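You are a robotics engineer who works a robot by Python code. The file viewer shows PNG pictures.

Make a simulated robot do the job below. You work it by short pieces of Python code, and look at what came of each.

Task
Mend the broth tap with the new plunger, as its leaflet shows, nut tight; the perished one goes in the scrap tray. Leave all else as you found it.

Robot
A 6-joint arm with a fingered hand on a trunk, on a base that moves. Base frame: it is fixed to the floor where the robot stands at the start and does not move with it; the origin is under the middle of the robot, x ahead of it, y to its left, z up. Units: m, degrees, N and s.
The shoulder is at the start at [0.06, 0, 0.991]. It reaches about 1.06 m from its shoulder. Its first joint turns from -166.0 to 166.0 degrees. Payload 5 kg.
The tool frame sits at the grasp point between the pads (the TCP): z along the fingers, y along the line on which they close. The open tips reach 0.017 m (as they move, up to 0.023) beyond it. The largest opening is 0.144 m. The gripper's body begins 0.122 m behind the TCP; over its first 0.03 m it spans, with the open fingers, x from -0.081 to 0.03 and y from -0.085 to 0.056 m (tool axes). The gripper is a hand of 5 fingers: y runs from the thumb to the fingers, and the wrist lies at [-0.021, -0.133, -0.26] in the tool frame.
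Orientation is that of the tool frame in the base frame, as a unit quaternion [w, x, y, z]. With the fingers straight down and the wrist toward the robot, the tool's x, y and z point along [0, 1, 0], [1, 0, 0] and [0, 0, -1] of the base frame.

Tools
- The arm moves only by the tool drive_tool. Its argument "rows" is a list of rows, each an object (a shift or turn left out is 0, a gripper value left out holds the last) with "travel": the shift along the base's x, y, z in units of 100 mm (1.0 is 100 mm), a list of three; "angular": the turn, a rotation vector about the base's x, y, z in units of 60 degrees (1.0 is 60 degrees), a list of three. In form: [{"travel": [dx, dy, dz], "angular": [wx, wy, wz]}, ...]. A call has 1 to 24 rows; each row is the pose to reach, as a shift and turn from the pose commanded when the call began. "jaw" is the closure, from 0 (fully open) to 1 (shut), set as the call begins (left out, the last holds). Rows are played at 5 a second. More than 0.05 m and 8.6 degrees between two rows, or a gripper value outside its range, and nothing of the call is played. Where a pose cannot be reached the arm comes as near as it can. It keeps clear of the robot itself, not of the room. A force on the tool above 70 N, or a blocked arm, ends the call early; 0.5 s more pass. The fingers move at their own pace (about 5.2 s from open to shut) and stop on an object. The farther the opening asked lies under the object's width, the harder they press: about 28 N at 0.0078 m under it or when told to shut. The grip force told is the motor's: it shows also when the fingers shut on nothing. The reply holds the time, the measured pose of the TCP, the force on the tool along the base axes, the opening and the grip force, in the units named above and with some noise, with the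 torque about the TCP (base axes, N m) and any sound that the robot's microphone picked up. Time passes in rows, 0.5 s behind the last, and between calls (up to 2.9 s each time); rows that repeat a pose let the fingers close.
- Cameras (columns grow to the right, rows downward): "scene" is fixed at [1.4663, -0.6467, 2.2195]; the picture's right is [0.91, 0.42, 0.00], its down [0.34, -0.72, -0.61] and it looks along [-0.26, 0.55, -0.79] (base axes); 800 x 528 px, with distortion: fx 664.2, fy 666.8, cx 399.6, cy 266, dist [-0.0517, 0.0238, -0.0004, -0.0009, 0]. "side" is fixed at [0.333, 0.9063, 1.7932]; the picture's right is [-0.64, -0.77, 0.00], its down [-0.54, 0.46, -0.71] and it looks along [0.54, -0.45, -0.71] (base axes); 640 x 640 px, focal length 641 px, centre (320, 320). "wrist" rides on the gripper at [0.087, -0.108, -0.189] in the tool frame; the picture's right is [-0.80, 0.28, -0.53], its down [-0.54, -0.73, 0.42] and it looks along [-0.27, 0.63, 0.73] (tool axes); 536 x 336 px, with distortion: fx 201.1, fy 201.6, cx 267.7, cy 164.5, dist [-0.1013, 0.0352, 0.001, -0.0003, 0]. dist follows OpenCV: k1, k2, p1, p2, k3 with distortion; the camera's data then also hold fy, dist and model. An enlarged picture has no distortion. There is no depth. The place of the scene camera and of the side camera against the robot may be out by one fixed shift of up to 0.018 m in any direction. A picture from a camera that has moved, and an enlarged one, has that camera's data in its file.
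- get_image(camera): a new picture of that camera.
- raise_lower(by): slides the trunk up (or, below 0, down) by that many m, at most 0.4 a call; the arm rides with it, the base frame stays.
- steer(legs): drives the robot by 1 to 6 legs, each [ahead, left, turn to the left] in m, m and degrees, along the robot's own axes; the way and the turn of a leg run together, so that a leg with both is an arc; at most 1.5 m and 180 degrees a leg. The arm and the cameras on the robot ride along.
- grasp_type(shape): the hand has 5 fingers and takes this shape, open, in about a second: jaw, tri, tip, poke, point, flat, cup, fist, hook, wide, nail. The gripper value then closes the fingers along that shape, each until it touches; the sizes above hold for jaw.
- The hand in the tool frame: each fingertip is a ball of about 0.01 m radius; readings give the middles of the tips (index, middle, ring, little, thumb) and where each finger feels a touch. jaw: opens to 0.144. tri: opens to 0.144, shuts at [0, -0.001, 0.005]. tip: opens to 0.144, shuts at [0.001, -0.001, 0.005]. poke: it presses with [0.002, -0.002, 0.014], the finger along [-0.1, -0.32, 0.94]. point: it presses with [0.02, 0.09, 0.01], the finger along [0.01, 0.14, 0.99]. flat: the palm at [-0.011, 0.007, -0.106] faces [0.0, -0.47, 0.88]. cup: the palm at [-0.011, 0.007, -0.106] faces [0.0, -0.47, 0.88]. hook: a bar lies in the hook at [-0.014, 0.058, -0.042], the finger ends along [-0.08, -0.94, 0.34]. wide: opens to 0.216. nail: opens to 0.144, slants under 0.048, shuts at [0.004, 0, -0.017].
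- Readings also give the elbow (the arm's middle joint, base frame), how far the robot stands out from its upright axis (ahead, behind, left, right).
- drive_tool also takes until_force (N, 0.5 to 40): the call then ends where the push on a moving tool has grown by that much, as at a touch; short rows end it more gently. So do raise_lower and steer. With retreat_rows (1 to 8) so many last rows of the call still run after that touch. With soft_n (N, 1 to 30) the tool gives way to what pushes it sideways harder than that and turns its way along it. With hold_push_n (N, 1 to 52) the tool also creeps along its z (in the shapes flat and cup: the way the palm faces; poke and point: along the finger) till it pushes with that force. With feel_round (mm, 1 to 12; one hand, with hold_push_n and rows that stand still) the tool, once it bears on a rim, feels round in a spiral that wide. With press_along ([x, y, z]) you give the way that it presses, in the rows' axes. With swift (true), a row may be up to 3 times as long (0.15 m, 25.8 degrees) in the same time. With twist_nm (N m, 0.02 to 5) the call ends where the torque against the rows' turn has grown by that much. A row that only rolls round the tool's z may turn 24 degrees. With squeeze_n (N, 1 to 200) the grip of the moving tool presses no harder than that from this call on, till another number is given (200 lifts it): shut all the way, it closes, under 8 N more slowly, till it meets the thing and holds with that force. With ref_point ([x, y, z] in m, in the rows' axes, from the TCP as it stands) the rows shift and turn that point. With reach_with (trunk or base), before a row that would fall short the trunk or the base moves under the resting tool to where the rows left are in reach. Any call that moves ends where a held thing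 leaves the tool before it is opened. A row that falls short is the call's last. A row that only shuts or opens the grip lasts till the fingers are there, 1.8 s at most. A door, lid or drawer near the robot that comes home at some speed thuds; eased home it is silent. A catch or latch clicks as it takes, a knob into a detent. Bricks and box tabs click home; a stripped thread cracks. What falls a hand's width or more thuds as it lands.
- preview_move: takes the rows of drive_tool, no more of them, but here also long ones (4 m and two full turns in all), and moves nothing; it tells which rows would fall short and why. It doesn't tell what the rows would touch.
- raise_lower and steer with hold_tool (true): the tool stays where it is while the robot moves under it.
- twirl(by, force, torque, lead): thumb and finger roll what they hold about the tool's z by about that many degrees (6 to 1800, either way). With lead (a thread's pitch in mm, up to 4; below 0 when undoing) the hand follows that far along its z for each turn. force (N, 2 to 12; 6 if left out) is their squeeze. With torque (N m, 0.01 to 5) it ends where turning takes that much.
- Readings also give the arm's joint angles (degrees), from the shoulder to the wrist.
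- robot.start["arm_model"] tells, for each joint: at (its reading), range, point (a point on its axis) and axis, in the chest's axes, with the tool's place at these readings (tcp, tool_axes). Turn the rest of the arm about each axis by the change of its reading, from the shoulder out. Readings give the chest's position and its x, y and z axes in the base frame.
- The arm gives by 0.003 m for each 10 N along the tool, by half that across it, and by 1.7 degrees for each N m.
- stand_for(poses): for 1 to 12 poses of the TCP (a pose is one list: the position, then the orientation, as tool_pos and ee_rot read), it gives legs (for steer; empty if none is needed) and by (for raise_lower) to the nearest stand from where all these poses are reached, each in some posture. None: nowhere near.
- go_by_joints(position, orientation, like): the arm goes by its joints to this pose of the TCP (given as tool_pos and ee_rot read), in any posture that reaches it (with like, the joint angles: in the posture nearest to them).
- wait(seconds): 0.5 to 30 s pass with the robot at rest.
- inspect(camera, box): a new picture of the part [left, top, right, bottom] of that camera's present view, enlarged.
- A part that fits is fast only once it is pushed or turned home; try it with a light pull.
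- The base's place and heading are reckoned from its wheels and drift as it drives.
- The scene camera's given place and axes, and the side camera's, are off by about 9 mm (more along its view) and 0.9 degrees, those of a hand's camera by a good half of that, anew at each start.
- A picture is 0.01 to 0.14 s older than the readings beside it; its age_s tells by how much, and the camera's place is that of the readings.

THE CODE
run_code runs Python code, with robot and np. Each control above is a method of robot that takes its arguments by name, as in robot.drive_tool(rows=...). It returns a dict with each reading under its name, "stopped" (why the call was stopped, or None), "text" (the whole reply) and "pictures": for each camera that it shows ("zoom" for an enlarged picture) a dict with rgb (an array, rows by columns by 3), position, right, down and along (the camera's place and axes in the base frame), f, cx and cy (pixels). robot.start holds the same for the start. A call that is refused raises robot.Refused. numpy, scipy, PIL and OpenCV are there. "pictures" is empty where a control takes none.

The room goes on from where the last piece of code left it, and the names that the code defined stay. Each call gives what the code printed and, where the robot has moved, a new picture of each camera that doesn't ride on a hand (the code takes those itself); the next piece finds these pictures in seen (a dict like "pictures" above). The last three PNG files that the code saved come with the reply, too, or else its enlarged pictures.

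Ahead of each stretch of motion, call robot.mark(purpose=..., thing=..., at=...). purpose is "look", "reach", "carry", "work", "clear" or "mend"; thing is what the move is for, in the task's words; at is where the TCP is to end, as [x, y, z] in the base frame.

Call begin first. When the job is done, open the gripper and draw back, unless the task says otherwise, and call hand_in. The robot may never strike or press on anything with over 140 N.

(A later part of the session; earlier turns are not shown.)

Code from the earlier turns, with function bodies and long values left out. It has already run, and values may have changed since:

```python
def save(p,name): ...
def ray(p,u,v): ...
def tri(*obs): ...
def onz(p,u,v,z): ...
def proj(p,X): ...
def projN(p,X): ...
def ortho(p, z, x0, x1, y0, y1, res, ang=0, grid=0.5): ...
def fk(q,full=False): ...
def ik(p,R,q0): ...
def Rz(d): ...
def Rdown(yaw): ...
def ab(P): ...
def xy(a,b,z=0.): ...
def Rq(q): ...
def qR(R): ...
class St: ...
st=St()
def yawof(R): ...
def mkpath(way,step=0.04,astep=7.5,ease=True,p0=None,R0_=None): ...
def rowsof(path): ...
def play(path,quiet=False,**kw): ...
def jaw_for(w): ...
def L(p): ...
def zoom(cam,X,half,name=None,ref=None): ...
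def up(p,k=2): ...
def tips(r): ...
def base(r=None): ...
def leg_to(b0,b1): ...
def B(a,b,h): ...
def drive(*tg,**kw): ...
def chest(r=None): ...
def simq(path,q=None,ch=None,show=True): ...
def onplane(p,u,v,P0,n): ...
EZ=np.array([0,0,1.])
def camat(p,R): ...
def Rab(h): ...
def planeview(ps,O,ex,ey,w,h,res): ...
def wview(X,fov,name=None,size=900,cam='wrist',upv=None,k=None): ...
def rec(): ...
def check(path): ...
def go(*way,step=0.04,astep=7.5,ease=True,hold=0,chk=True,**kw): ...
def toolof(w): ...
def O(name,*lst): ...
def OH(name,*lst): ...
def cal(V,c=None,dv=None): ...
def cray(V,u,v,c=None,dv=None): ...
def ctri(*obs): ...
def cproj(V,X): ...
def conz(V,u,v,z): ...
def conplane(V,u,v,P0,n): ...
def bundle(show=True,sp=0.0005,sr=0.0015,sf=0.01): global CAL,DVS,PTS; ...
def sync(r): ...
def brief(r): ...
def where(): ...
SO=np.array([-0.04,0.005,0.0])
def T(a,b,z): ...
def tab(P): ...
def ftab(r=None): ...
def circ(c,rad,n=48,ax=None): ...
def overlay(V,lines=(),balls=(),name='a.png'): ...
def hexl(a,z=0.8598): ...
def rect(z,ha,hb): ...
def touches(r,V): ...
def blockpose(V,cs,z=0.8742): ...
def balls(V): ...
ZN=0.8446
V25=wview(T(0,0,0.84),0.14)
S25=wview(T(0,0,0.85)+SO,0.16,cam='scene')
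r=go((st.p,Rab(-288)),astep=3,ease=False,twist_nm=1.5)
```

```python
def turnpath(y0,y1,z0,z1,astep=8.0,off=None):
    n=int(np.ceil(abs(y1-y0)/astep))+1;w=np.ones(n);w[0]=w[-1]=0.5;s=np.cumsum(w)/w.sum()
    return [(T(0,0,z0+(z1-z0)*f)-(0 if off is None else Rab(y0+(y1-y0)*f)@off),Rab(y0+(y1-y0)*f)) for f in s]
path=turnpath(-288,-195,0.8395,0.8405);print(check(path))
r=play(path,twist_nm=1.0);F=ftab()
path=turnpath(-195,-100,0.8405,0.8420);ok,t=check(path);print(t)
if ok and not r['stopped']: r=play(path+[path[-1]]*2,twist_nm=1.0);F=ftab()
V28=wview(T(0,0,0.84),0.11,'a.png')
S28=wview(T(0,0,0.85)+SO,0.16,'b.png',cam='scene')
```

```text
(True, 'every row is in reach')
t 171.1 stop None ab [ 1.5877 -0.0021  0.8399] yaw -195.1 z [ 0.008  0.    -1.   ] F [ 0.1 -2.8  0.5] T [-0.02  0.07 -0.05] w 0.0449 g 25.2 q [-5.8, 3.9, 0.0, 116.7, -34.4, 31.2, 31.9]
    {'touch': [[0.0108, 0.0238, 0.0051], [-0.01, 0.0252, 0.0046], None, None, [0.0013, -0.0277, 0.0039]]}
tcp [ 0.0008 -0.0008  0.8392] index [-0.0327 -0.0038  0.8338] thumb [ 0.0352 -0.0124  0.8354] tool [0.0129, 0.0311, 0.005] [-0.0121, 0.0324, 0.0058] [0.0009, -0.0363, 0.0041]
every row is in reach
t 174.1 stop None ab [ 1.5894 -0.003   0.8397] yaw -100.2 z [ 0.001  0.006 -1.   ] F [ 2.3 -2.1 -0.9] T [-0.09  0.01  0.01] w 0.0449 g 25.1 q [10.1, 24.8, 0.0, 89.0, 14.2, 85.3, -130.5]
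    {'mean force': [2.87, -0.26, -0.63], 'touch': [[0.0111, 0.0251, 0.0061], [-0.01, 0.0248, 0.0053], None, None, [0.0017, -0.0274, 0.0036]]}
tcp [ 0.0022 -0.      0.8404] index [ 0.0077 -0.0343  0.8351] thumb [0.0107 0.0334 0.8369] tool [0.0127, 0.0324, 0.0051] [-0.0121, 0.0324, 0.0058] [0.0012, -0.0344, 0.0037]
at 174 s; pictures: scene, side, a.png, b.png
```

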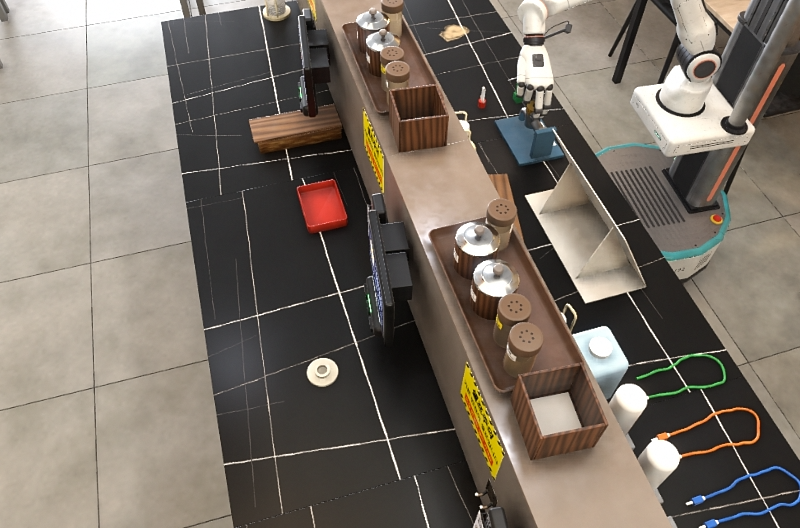

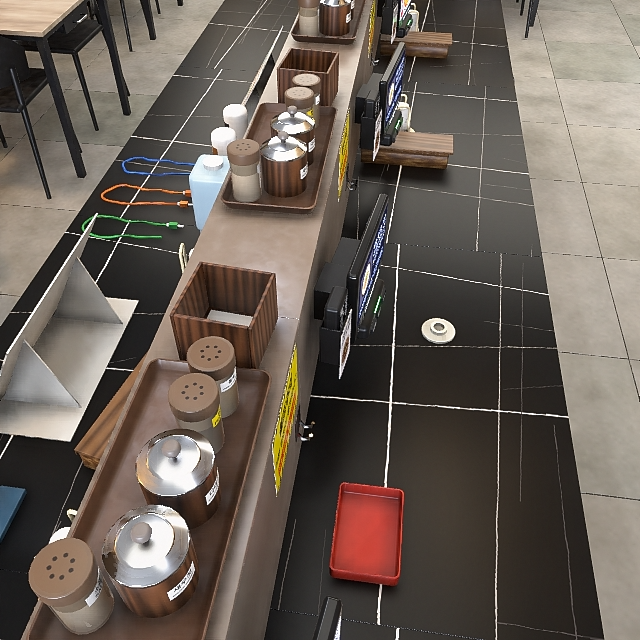

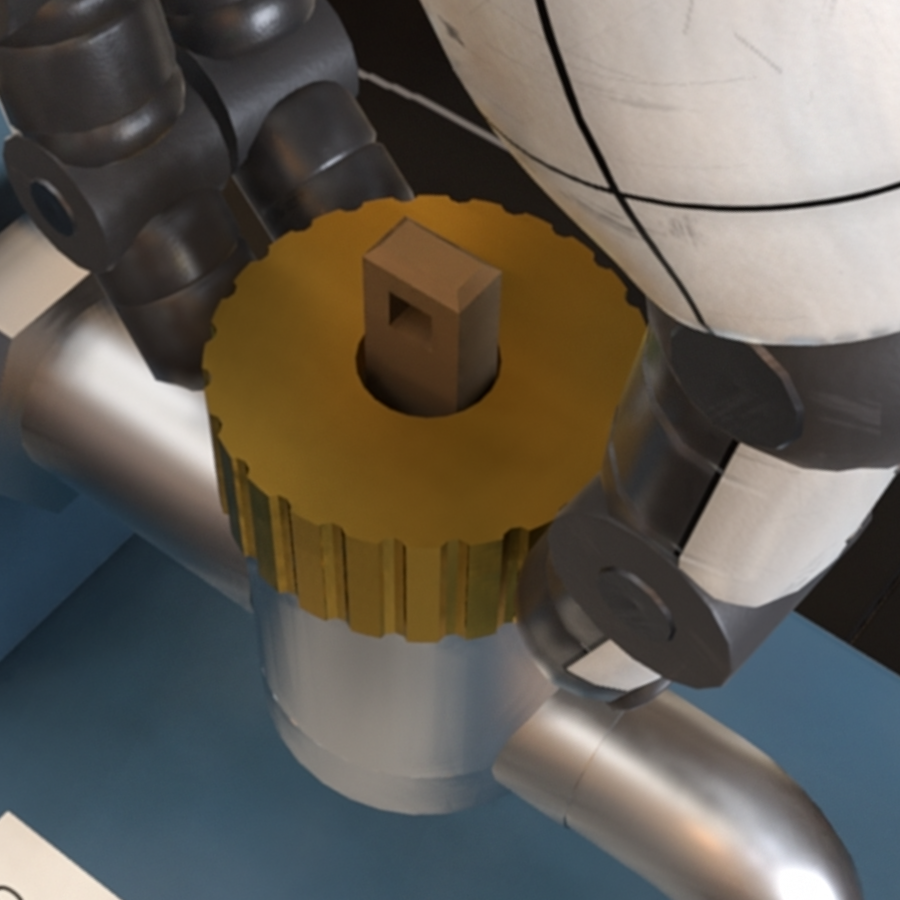

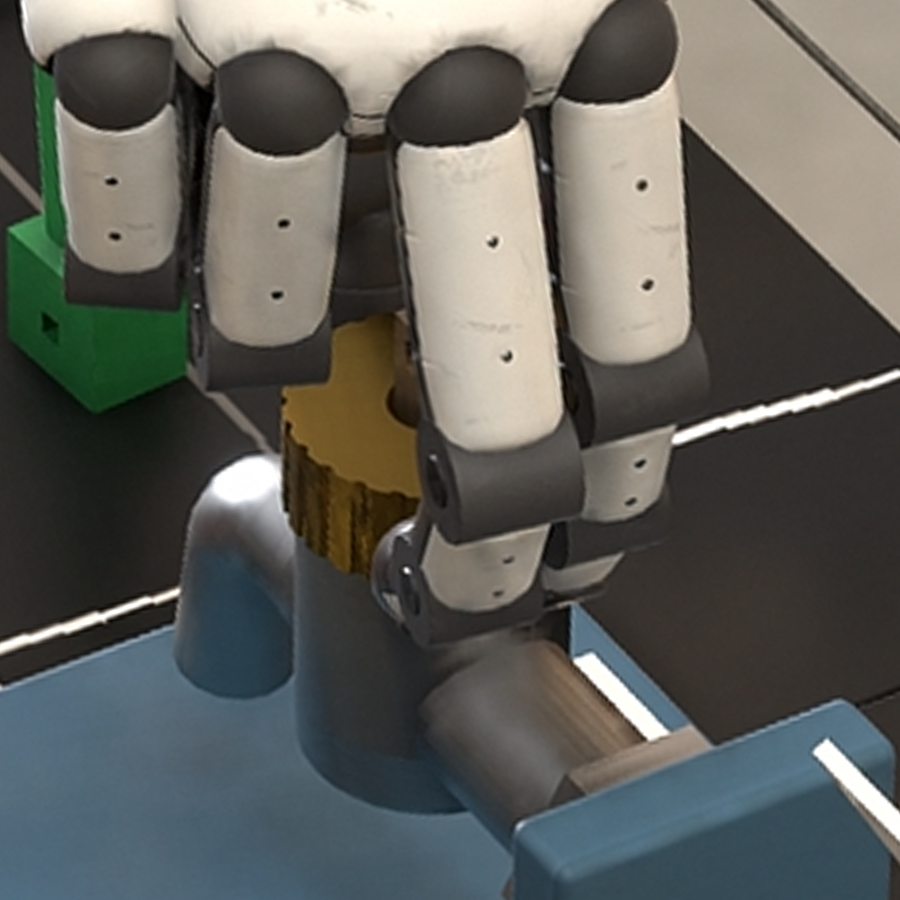

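```python
r=go((st.p+[0,0,0.006],None),step=0.002,ease=False,until_force=5);F=ftab()
held=bool(r['stopped'])
if held:
    z=st.p[2];st.p=T(0,0,z+0.0005);st.R=Rab(-100)
    r=go((st.p,None),hold=1,jaw=jaw_for(0.072),chk=False);F=ftab()
    path=turnpath(-100,-310,st.p[2],0.8415,astep=14)
    print(check(path[:len(path)//2]))
    r=play(path);F=ftab();where()
    V29=wview(T(0,0,0.84),0.11,'a.png')
```

```text
t 175.2 stop stopped in row 3: the force on the tool changed by as much as was asked; the commanded pose now lies on the row's line, as far along as the tool got ab [ 1.5895 -0.0029  0.8397] yaw -100.2 z [ 0.003  0.007 -1.   ] F [ 1.3 -2.8 -0.4] T [-0.06  0.02  0.06] w 0.0445 g 24.9 q [10.2, 24.8, 0.0, 89.0, 14.2, 85.4, -130.5]
    {'touch': [[0.0095, 0.025, 0.0053], [-0.0098, 0.0254, 0.0053], None, None, [0.0008, -0.0271, 0.0035]], 'stopped in row 3': "the force on the tool changed by as much as was asked; the commanded pose now lies on the row's line, as far along as the tool got"}
tcp [ 0.0024 -0.      0.8403] index [ 0.0072 -0.0334  0.8346] thumb [0.011  0.0333 0.8368] tool [0.0118, 0.0316, 0.0056] [-0.0126, 0.0321, 0.0041] [0.0012, -0.0344, 0.0037]
t 177.0 stop None ab [ 1.5878 -0.0018  0.84  ] yaw -100.2 z [ 0.004  0.005 -1.   ] F [-0.4 -0.   0.6] T [ 0.01  0.01 -0.02] w 0.0721 g 0.0 q [10.2, 25.0, 0.0, 88.7, 14.1, 85.6, -130.4]
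    {'mean force': [0.9, 0.18, -0.05]}
tcp [0.0004 0.0009 0.8407] index [ 0.0016 -0.0471  0.8342] thumb [0.0101 0.0481 0.8374] tool [0.0113, 0.0467, 0.0063] [-0.0122, 0.0452, 0.0064] [-0.0006, -0.0482, 0.0035]
(True, 'every row is in reach')
t 181.6 stop None ab [ 1.5885 -0.0028  0.8425] yaw -310.3 z [-0.008 -0.001 -1.   ] F [-0.2  0.3 -0.3] T [-0.02 -0.02  0.02] w 0.0721 g 0.0 q [-13.3, 37.1, 0.0, 69.7, -68.2, 128.5, 97.2]
tcp [0.0005 0.0009 0.8407] index [0.0237 0.0429 0.8341] thumb [-0.0317 -0.035   0.8375] tool [0.0113, 0.0467, 0.0063] [-0.0122, 0.0452, 0.0064] [-0.0006, -0.0482, 0.0035]
true ab [ 1.5872 -0.0012  0.8407] cmd [ 1.5867 -0.0021  0.8415] err mm [ 0.5  0.9 -0.8] rot err [-0.11  0.41 -0.27]
at 182 s; pictures: scene, side, a.png
```

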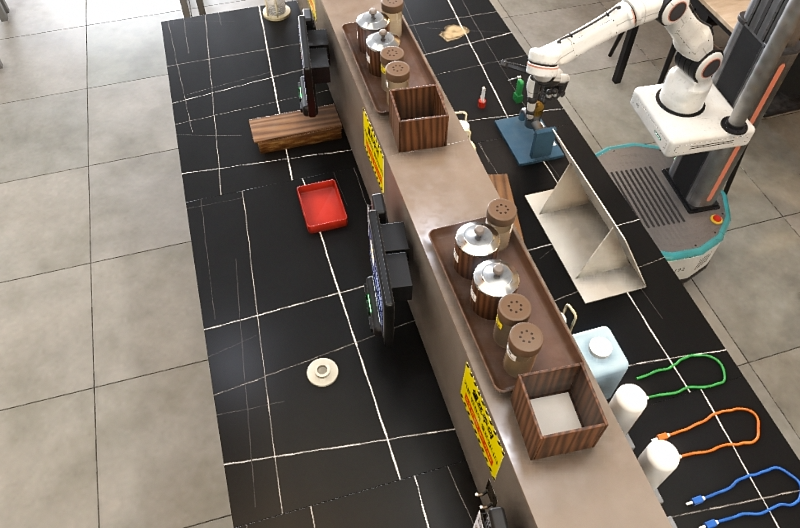

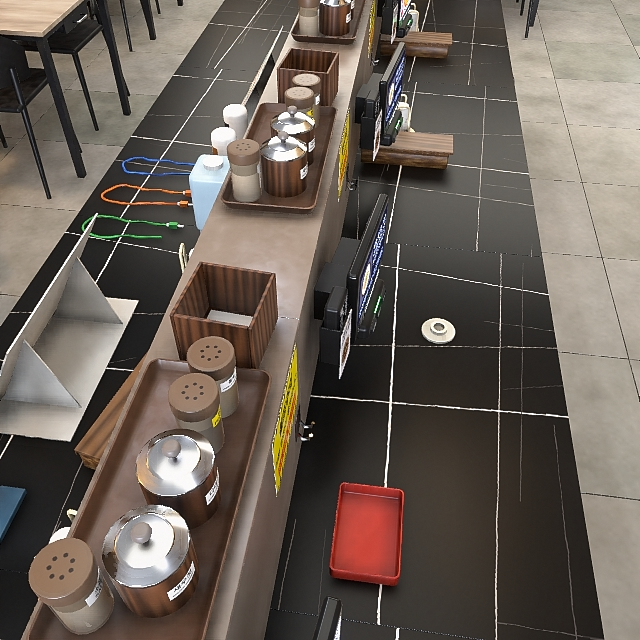

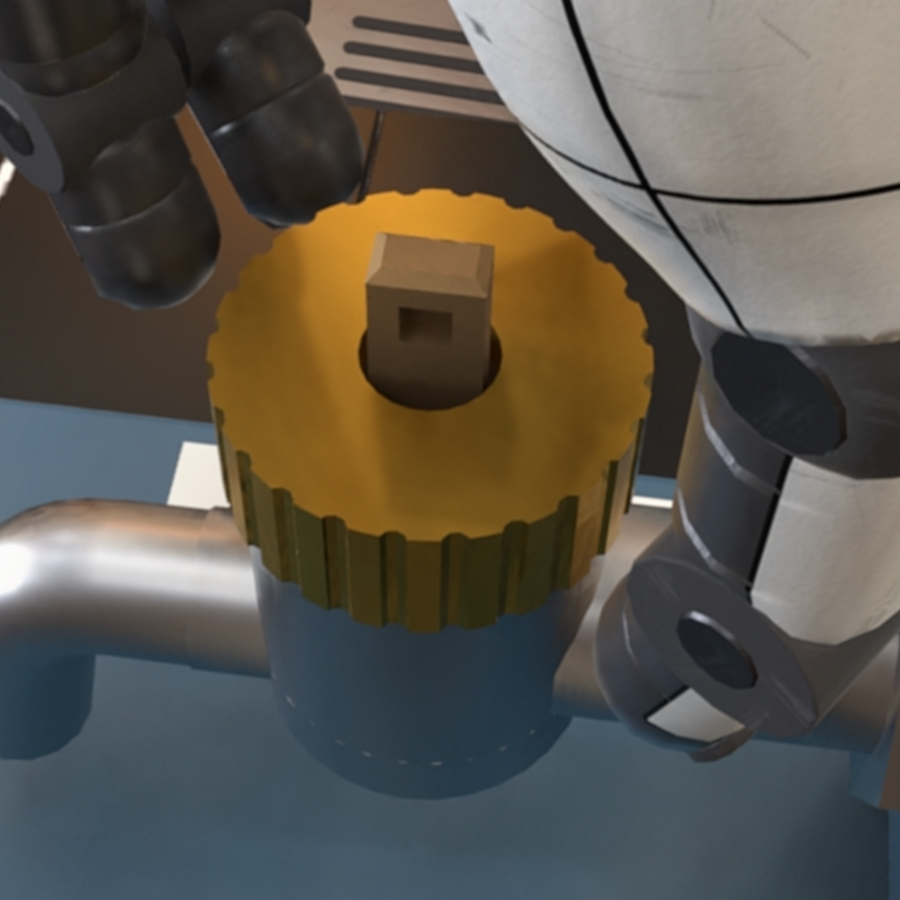

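```python
def unscrew_stroke(z0):
    r=go((st.p,None),hold=3,jaw=1.0,squeeze_n=20,chk=False)
    r=play(turnpath(-310,-190,z0,z0+0.0015,astep=12),twist_nm=1.0)
    if r['stopped']: return r
    r=play(turnpath(-190,-100,z0+0.0015,z0+0.003,astep=12),twist_nm=1.0)
    if r['stopped']: return r
    ftab()
    r=go((st.p+[0,0,0.006],None),step=0.002,ease=False,until_force=5);ftab();return r
r=unscrew_stroke(0.8415)
V30=wview(T(0,0,0.84),0.11,'a.png')
S30=wview(T(0,0,0.85)+SO,0.16,'b.png',cam='scene')
```

```text
t 183.9 stop None ab [ 1.5883 -0.0026  0.842 ] yaw -310.1 z [-0.004 -0.002 -1.   ] F [-0.3  1.6  0.3] T [-0.01  0.01  0.04] w 0.0458 g 20.4 q [-13.2, 37.1, 0.0, 69.7, -68.2, 128.4, 97.0]
    {'mean force': [0.27, 0.61, -0.1], 'touch': [[0.0103, 0.0252, 0.006], [-0.0098, 0.0249, 0.0049], None, None, [0.0009, -0.0267, 0.0037]]}
t 186.5 stop None ab [ 1.5878 -0.0016  0.8422] yaw -190.0 z [ 0.006  0.    -1.   ] F [ 1.8 -1.  -0.6] T [-0.02 -0.01 -0.01] w 0.0453 g 20.2 q [-4.2, 3.4, 0.0, 117.0, -25.8, 28.6, 20.0]
    {'touch': [[0.0109, 0.0247, 0.0062], [-0.0098, 0.0239, 0.0047], None, None, [0.0013, -0.0284, 0.0044]]}
t 188.8 stop None ab [ 1.5902 -0.0026  0.8426] yaw -100.0 z [ 0.003  0.005 -1.   ] F [ 2.4 -2.8 -3.6] T [-0.04 -0.02 -0.01] w 0.0449 g 19.5 q [10.1, 24.7, 0.0, 88.6, 14.0, 85.8, -130.5]
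    {'touch': [[0.0107, 0.0248, 0.0059], [-0.0106, 0.0255, 0.0056], None, None, [0.0021, -0.0269, 0.0038]]}
tcp [0.0004 0.0014 0.8432] index [ 0.0052 -0.0318  0.8369] thumb [0.0096 0.0351 0.8396] tool [0.0117, 0.0315, 0.0061] [-0.0121, 0.0321, 0.0052] [0.0019, -0.0349, 0.0038]
t 190.0 stop stopped in row 3: the force on the tool changed by as much as was asked; the commanded pose now lies on the row's line, as far along as the tool got ab [ 1.5904 -0.0025  0.8424] yaw -100.1 z [ 0.004  0.003 -1.   ] F [ 2.3 -2.8 -0.4] T [-0.05  0.02 -0.01] w 0.0444 g 20.2 q [10.2, 24.8, 0.0, 88.5, 13.9, 85.9, -130.4]
    {'touch': [[0.0102, 0.0245, 0.0062], [-0.0101, 0.0247, 0.0058], None, None, [0.0025, -0.0268, 0.0045]], 'stopped in row 3': "the force on the tool changed by as much as was asked; the commanded pose now lies on the row's line, as far along as the tool got"}
tcp [0.0006 0.0015 0.8431] index [ 0.0054 -0.0317  0.8368] thumb [0.0076 0.036  0.8389] tool [0.0117, 0.0315, 0.0061] [-0.0121, 0.0321, 0.0052] [-0.0006, -0.0352, 0.0043]
at 190 s; pictures: scene, side, a.png, b.png
```

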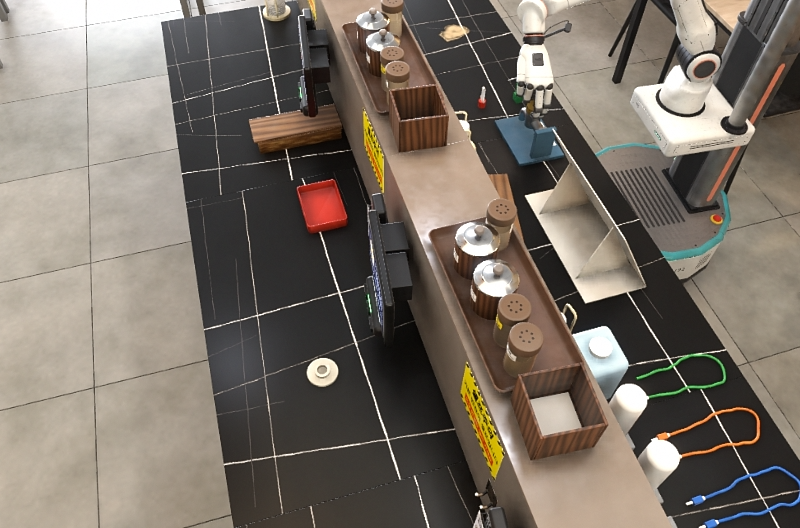

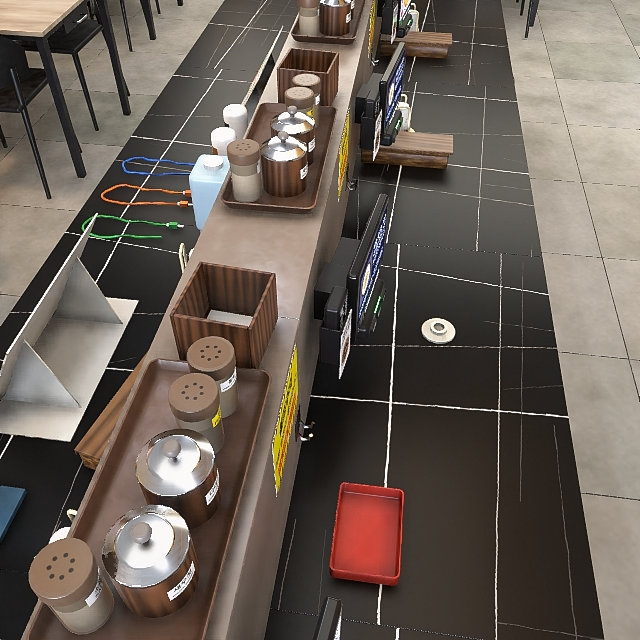

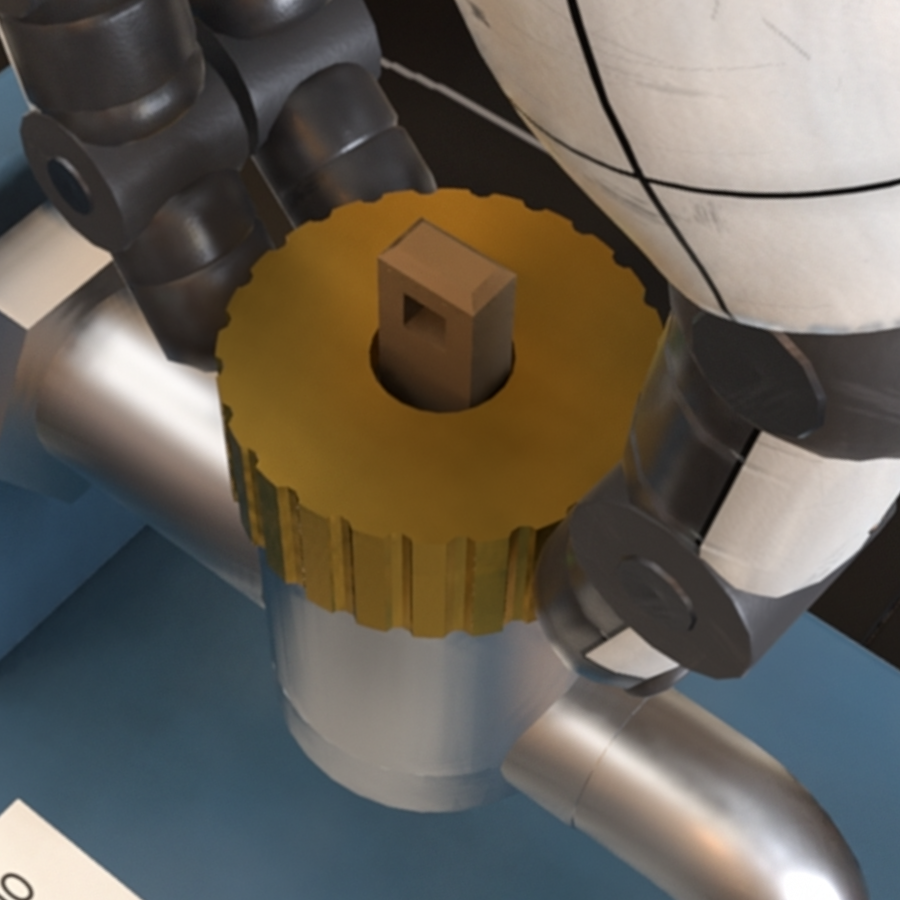

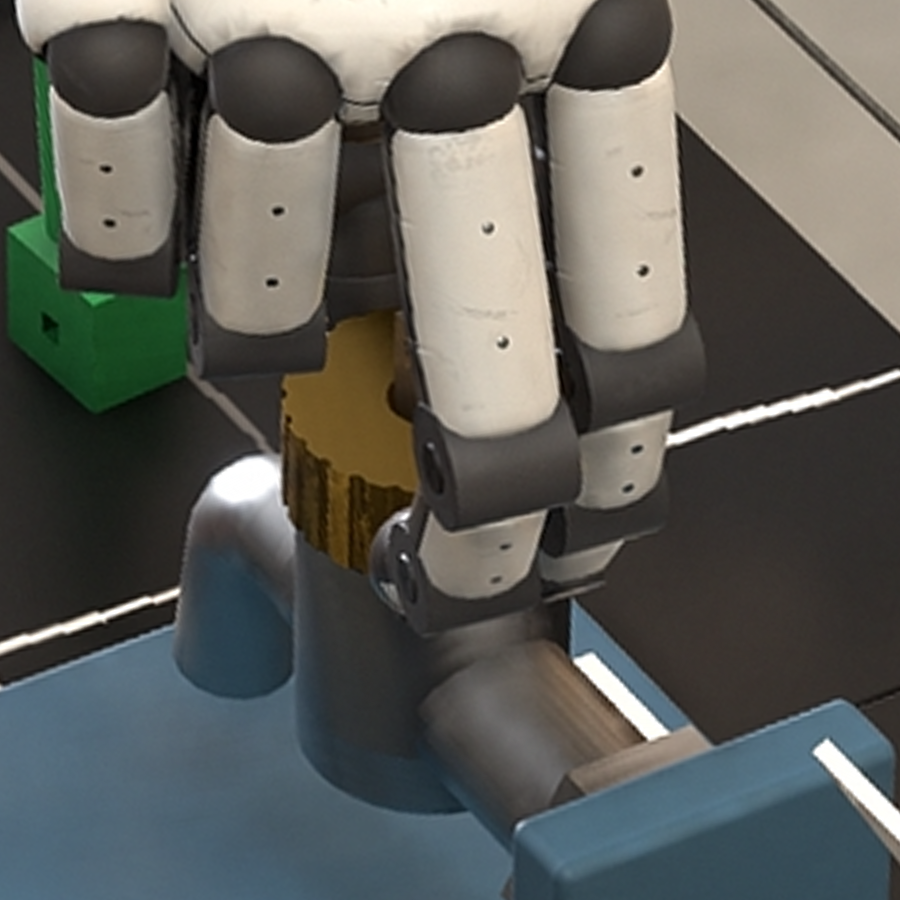

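```python
def windback(y0,y1,z1):
    z=st.p[2];st.p=T(0,0,z+0.0005);st.R=Rab(y0)
    r=go((st.p,None),hold=1,jaw=jaw_for(0.072),chk=False,quiet=True)
    r=play(turnpath(y0,y1,st.p[2],z1,astep=14));ftab();where();return r
def unscrew_stroke(z0):
    r=go((st.p,None),hold=3,jaw=1.0,squeeze_n=20,chk=False)
    r=play(turnpath(-310,-190,z0,z0+0.002,astep=12),twist_nm=1.0)
    if r['stopped']: return r
    r=play(turnpath(-190,-100,z0+0.002,z0+0.0035,astep=12),twist_nm=1.0)
    ftab();return r
r=windback(-100,-310,0.8425)
r=unscrew_stroke(0.8425)
V31=wview(T(0,0,0.84),0.11,'a.png')
S31=wview(T(0,0,0.85)+SO,0.16,'b.png',cam='scene')
```

```text
t 196.1 stop None ab [ 1.5872 -0.0022  0.8426] yaw -310.3 z [-0.008  0.007 -1.   ] F [-1.3 -0.3  0.7] T [-0.01 -0.01 -0.04] w 0.0732 g 0.1 q [-13.4, 37.1, 0.0, 69.6, -68.7, 128.9, 97.2]
tcp [-0.0002  0.0002  0.8427] index [0.0223 0.042  0.8375] thumb [-0.0337 -0.0335  0.8388] tool [0.0117, 0.046, 0.0053] [-0.0126, 0.0458, 0.0046] [0.0018, -0.0475, 0.004]
true ab [ 1.5865 -0.0019  0.8427] cmd [ 1.5867 -0.0021  0.8425] err mm [-0.2  0.2  0.2] rot err [ 0.33  0.43 -0.3 ]
t 198.4 stop None ab [ 1.5897 -0.0024  0.8411] yaw -310.1 z [-0.006  0.002 -1.   ] F [-1.4 -0.7 -0.3] T [-0.04  0.02  0.08] w 0.0471 g 19.9 q [-13.4, 37.2, 0.0, 69.6, -68.6, 128.8, 96.9]
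    {'mean force': [0.02, -0.38, 0.01], 'touch': [[0.0101, 0.0248, 0.0053], [-0.0103, 0.0243, 0.0048], None, None, [0.0015, -0.0268, 0.0046]]}
t 201.0 stop None ab [ 1.5894 -0.003   0.844 ] yaw -189.6 z [ 0.003  0.003 -1.   ] F [-0.6 -2.6 -1.4] T [ 0.01  0.02 -0.07] w 0.0464 g 19.6 q [-4.1, 3.2, 0.0, 117.0, -25.6, 28.6, 19.4]
    {'touch': [[0.011, 0.025, 0.0054], [-0.0096, 0.0245, 0.0055], None, None, [0.0018, -0.0273, 0.0039]]}
t 203.3 stop None ab [ 1.5891 -0.0027  0.8435] yaw -100.0 z [-0.003  0.008 -1.   ] F [ 2.6 -1.6 -1.6] T [-0.16  0.03 -0.04] w 0.0452 g 20.0 q [10.1, 24.4, 0.0, 88.9, 14.1, 85.5, -130.5]
    {'touch': [[0.0113, 0.0262, 0.0058], [-0.0108, 0.025, 0.0062], None, None, [0.0011, -0.0272, 0.004]]}
tcp [0.0015 0.0016 0.8446] index [ 0.0062 -0.0333  0.8383] thumb [0.009  0.0355 0.8403] tool [0.012, 0.0331, 0.006] [-0.0131, 0.0318, 0.0064] [0.0002, -0.0347, 0.0045]
at 203 s; pictures: scene, side, a.png, b.png
```

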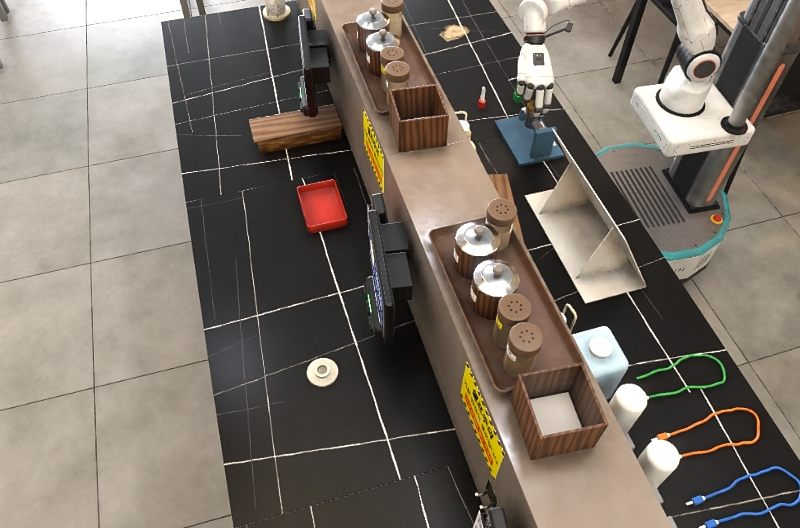

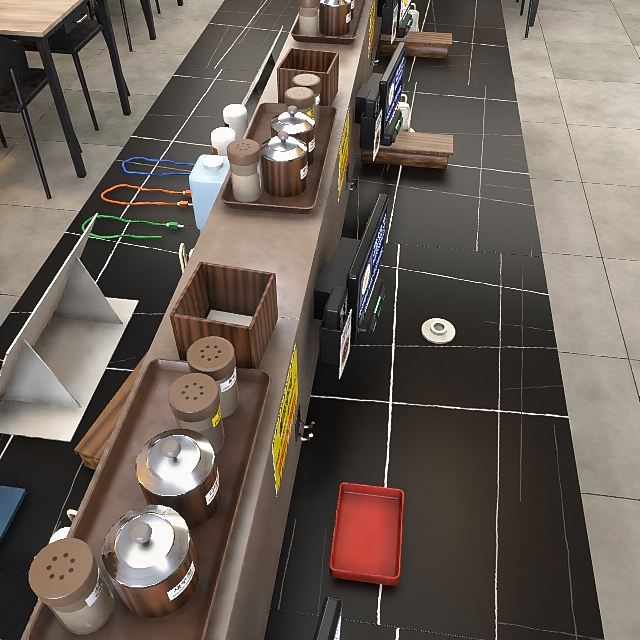

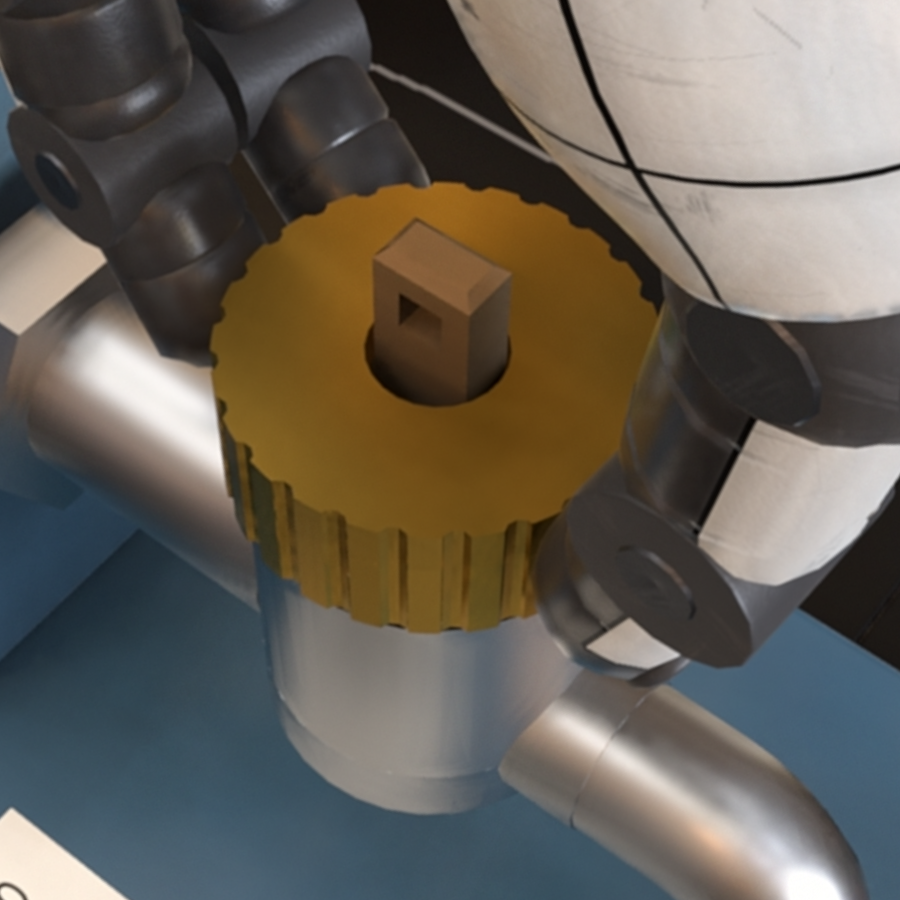

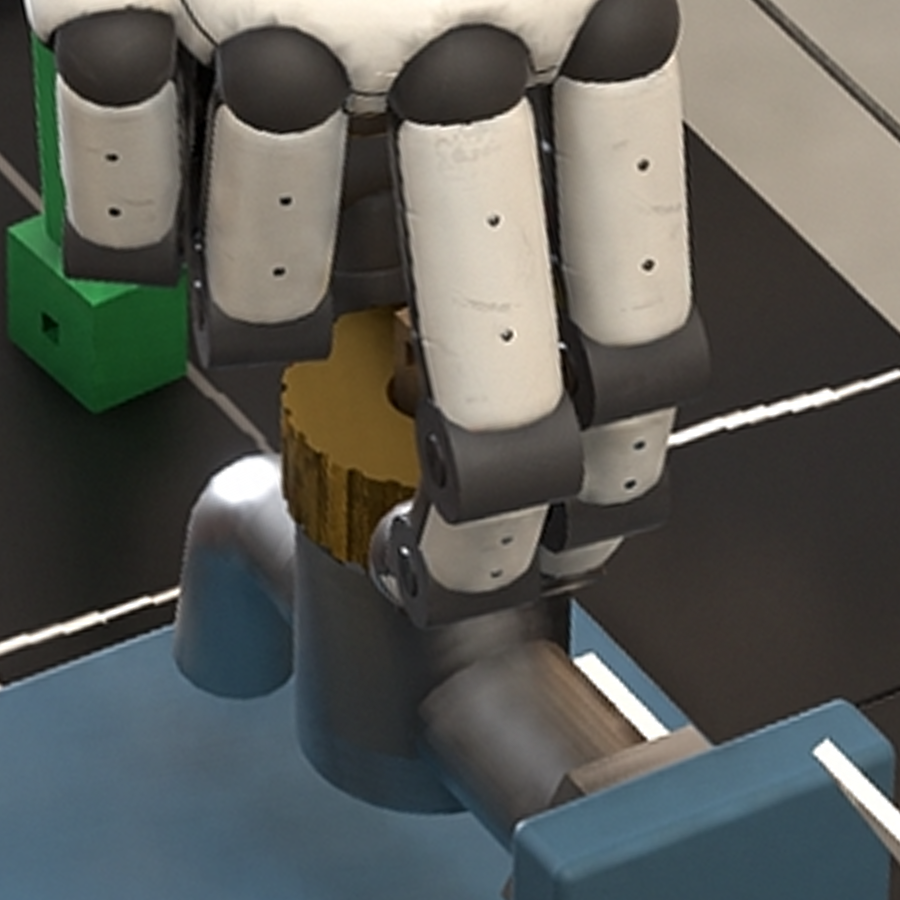

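```python
r=go((st.p+[0,0,0.008],None),step=0.002,ease=False,until_force=5);ftab()
if r['stopped']:
    r=windback(-100,-310,0.844)
    r=go((st.p,None),hold=3,jaw=1.0,squeeze_n=20,chk=False)
    r=play(turnpath(-310,-185,0.844,0.8465,astep=12),twist_nm=1.0);ftab()
    r=go((st.p+[0,0,0.008],None),step=0.002,ease=False,until_force=5);ftab()
V32=wview(T(0,0,0.84),0.11,'a.png')
S32=wview(T(0,0,0.85)+SO,0.16,'b.png',cam='scene')
```

```text
t 204.5 stop stopped in row 3: the force on the tool changed by as much as was asked; the commanded pose now lies on the row's line, as far along as the tool got ab [ 1.5893 -0.0026  0.8434] yaw -100.3 z [ 0.001  0.006 -1.   ] F [ 3.6 -0.4 -0.4] T [-0.17  0.02 -0.03] w 0.0449 g 19.9 q [10.2, 24.6, 0.0, 88.7, 14.0, 85.8, -130.4]
    {'touch': [[0.0111, 0.0257, 0.0059], [-0.0099, 0.0251, 0.006], None, None, [0.0008, -0.0267, 0.004]], 'stopped in row 3': "the force on the tool changed by as much as was asked; the commanded pose now lies on the row's line, as far along as the tool got"}
tcp [ 0.0018 -0.0002  0.8437] index [ 0.0064 -0.0351  0.8376] thumb [0.0083 0.0342 0.8393] tool [0.012, 0.0331, 0.006] [-0.0123, 0.0321, 0.0065] [-0.001, -0.035, 0.0045]
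t 210.8 stop None ab [ 1.589  -0.0023  0.8439] yaw -310.3 z [-0.006  0.002 -1.   ] F [-0.3 -0.3  0.3] T [ 0.02 -0.03  0.  ] w 0.0714 g 0.1 q [-13.4, 37.0, 0.0, 69.5, -68.7, 129.1, 96.9]
tcp [0.0006 0.0004 0.8454] index [0.0221 0.0422 0.8396] thumb [-0.0319 -0.035   0.8417] tool [0.0124, 0.0454, 0.0057] [-0.0123, 0.0461, 0.0058] [0.0, -0.048, 0.004]
true ab [ 1.5873 -0.0017  0.8454] cmd [ 1.5867 -0.0021  0.844 ] err mm [0.6 0.4 1.4] rot err [ 0.06  0.51 -0.28]
t 213.1 stop None ab [ 1.5888 -0.0017  0.8435] yaw -310.1 z [-0.006 -0.    -1.   ] F [1.2 1.1 0.2] T [ 0.02 -0.07  0.03] w 0.046 g 20.4 q [-13.3, 37.1, 0.0, 69.4, -68.8, 129.1, 96.6]
    {'mean force': [0.62, 0.94, 0.07], 'touch': [[0.0105, 0.0249, 0.0054], [-0.0103, 0.0253, 0.0065], None, None, [0.0012, -0.0277, 0.0046]]}
t 216.1 stop None ab [ 1.5895 -0.0018  0.8459] yaw -184.9 z [ 0.009  0.004 -1.   ] F [-0.3 -2.  -1.3] T [-0.02  0.03 -0.01] w 0.0441 g 20.2 q [-2.7, 3.2, 0.0, 116.6, -16.8, 27.8, 6.8]
    {'touch': [[0.0109, 0.0248, 0.0053], [-0.0101, 0.024, 0.0064], None, None, [0.0023, -0.0277, 0.004]]}
tcp [ 0.0006 -0.0004  0.8449] index [-0.0325 -0.0088  0.8399] thumb [ 0.0363 -0.0058  0.8413] tool [0.0124, 0.0319, 0.0048] [-0.0125, 0.0309, 0.0055] [0.0009, -0.036, 0.0039]
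t 217.2 stop stopped in row 3: the force on the tool changed by as much as was asked; the commanded pose now lies on the row's line, as far along as the tool got ab [ 1.5896 -0.0018  0.8459] yaw -185.1 z [ 0.01  -0.003 -1.   ] F [-0.3 -2.3  0.6] T [ 0.03  0.03 -0.05] w 0.0442 g 19.5 q [-2.7, 3.2, 0.0, 116.7, -16.7, 27.7, 7.1]
    {'touch': [[0.0113, 0.025, 0.006], [-0.0095, 0.0246, 0.0057], None, None, [0.0003, -0.0284, 0.0034]], 'stopped in row 3': "the force on the tool changed by as much as was asked; the commanded pose now lies on the row's line, as far along as the tool got"}
tcp [ 0.0009 -0.0004  0.845 ] index [-0.0323 -0.0086  0.84  ] thumb [ 0.0365 -0.0059  0.8414] tool [0.0124, 0.0319, 0.0048] [-0.0125, 0.0309, 0.0055] [0.0009, -0.036, 0.0039]
at 217 s; pictures: scene, side, a.png, b.png
```

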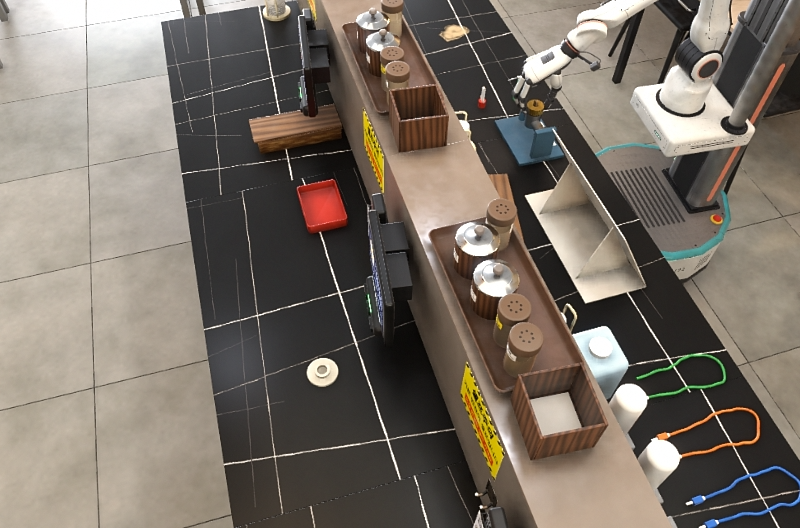

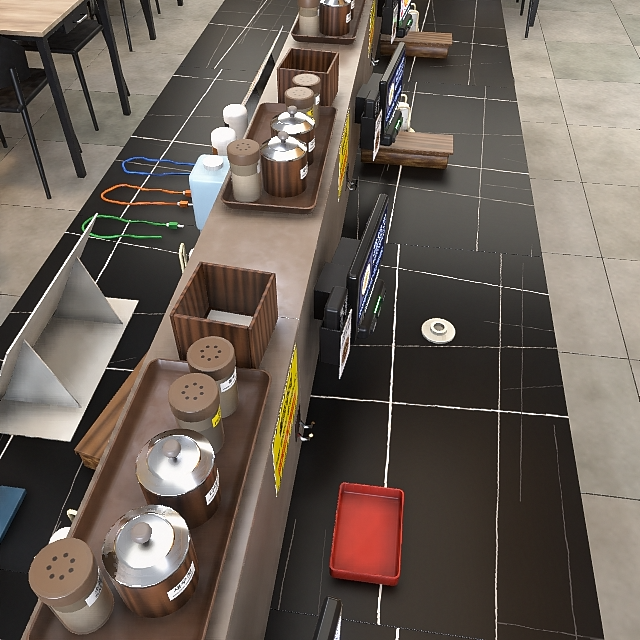

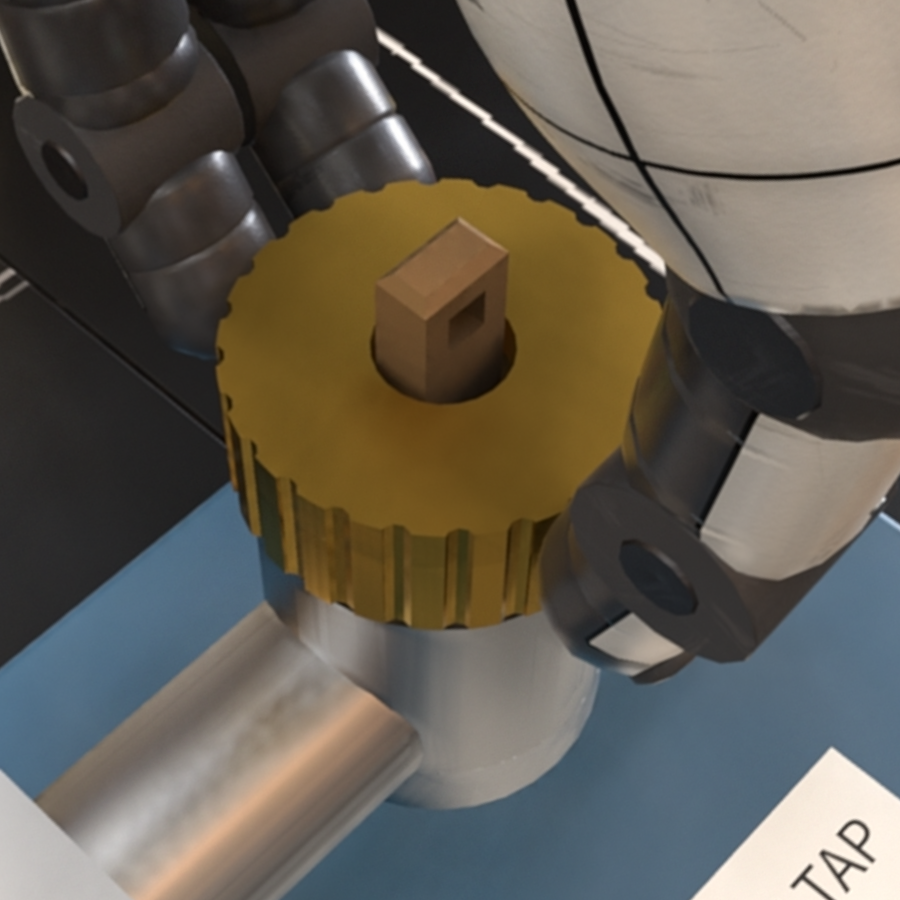

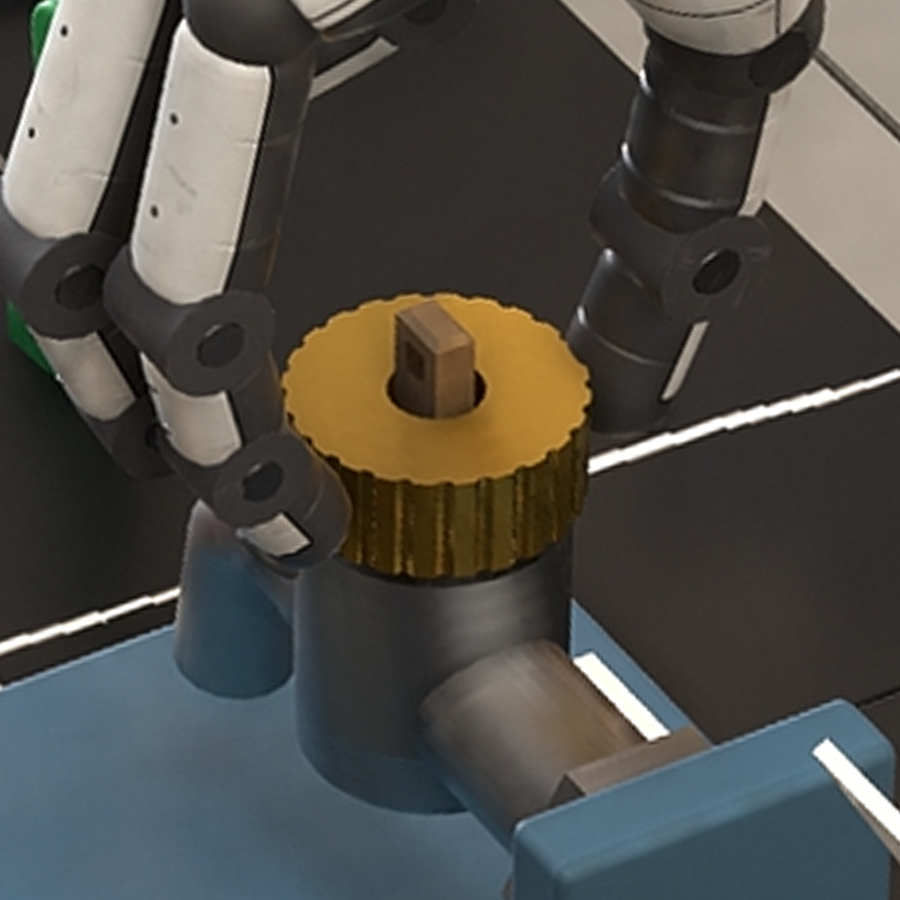

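```python
st.p=T(0,0,st.p[2]);st.R=Rab(-185)
r=play(turnpath(-185,-100,0.8465,0.8490,astep=12),twist_nm=1.0);ftab()
if r['contact_force'][2]<-3:
    st.p[2]-=0.0005
    r=go((st.p-[0,0,0.002],None),hold=1,jaw=jaw_for(0.072),chk=False,quiet=True)
    r=play(turnpath(-100,-310,st.p[2],0.8455,astep=14));ftab();where()
    r=go((st.p,None),hold=3,jaw=1.0,squeeze_n=20,chk=False)
    r=play(turnpath(-310,-185,0.8455,0.8495,astep=12),twist_nm=1.0);ftab()
V33=wview(T(0,0,0.84),0.11,'a.png')
S33=wview(T(0,0,0.85)+SO,0.16,'b.png',cam='scene')
```

```text
t 219.5 stop None ab [ 1.5885 -0.0037  0.8466] yaw -100.3 z [-0.002  0.005 -1.   ] F [ 2.7 -3.2 -3.6] T [-0.04  0.05 -0.05] w 0.0438 g 19.9 q [10.2, 24.4, 0.0, 88.6, 13.9, 86.1, -130.4]
    {'touch': [[0.0114, 0.025, 0.0063], [-0.0103, 0.0255, 0.0062], None, None, [0.001, -0.0267, 0.0041]]}
tcp [ 0.0014 -0.0003  0.8463] index [ 0.0066 -0.0342  0.84  ] thumb [0.0086 0.0347 0.8428] tool [0.0123, 0.032, 0.0062] [-0.0131, 0.0317, 0.0063] [-0.0004, -0.0357, 0.0036]
t 226.3 stop None ab [ 1.5884 -0.0026  0.8455] yaw -310.0 z [-0.007  0.001 -1.   ] F [ 0.6  0.1 -0.1] T [0.01 0.   0.  ] w 0.0712 g 0.0 q [-13.3, 36.9, 0.0, 69.5, -68.8, 129.1, 96.5]
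tcp [-0.0001  0.0004  0.8458] index [0.0221 0.042  0.8393] thumb [-0.0322 -0.0344  0.8419] tool [0.0115, 0.0458, 0.0063] [-0.0123, 0.0461, 0.0062] [0.0004, -0.0473, 0.0041]
true ab [ 1.5866 -0.0017  0.8458] cmd [ 1.5867 -0.0021  0.8455] err mm [-0.1  0.4  0.3] rot err [0.01 0.35 0.14]
t 228.6 stop None ab [ 1.5884 -0.002   0.8448] yaw -309.9 z [-0.007  0.001 -1.   ] F [-0.5  1.   0.2] T [0.02 0.01 0.02] w 0.0455 g 20.0 q [-13.3, 36.9, 0.0, 69.6, -68.7, 129.0, 96.4]
    {'mean force': [-0.13, 0.9, 0.07], 'touch': [[0.0108, 0.0249, 0.0065], [-0.0102, 0.0236, 0.0054], None, None, [0.0004, -0.0272, 0.0043]]}
t 231.5 stop None ab [ 1.5894 -0.0018  0.8464] yaw -184.7 z [ 0.006  0.002 -1.   ] F [-1.7 -1.9 -2.6] T [ 0.   -0.04 -0.01] w 0.0445 g 20.2 q [-2.6, 2.9, 0.0, 116.9, -16.3, 27.5, 6.4]
    {'touch': [[0.011, 0.0248, 0.0062], [-0.0098, 0.0233, 0.0045], None, None, [0.0021, -0.0271, 0.0045]]}
tcp [0.0008 0.0011 0.8478] index [-0.0326 -0.0064  0.8419] thumb [ 0.0368 -0.0047  0.8444] tool [0.0115, 0.0322, 0.0057] [-0.0135, 0.0315, 0.0056] [0.0013, -0.0365, 0.0035]
at 231 s; pictures: scene, side, a.png, b.png
```

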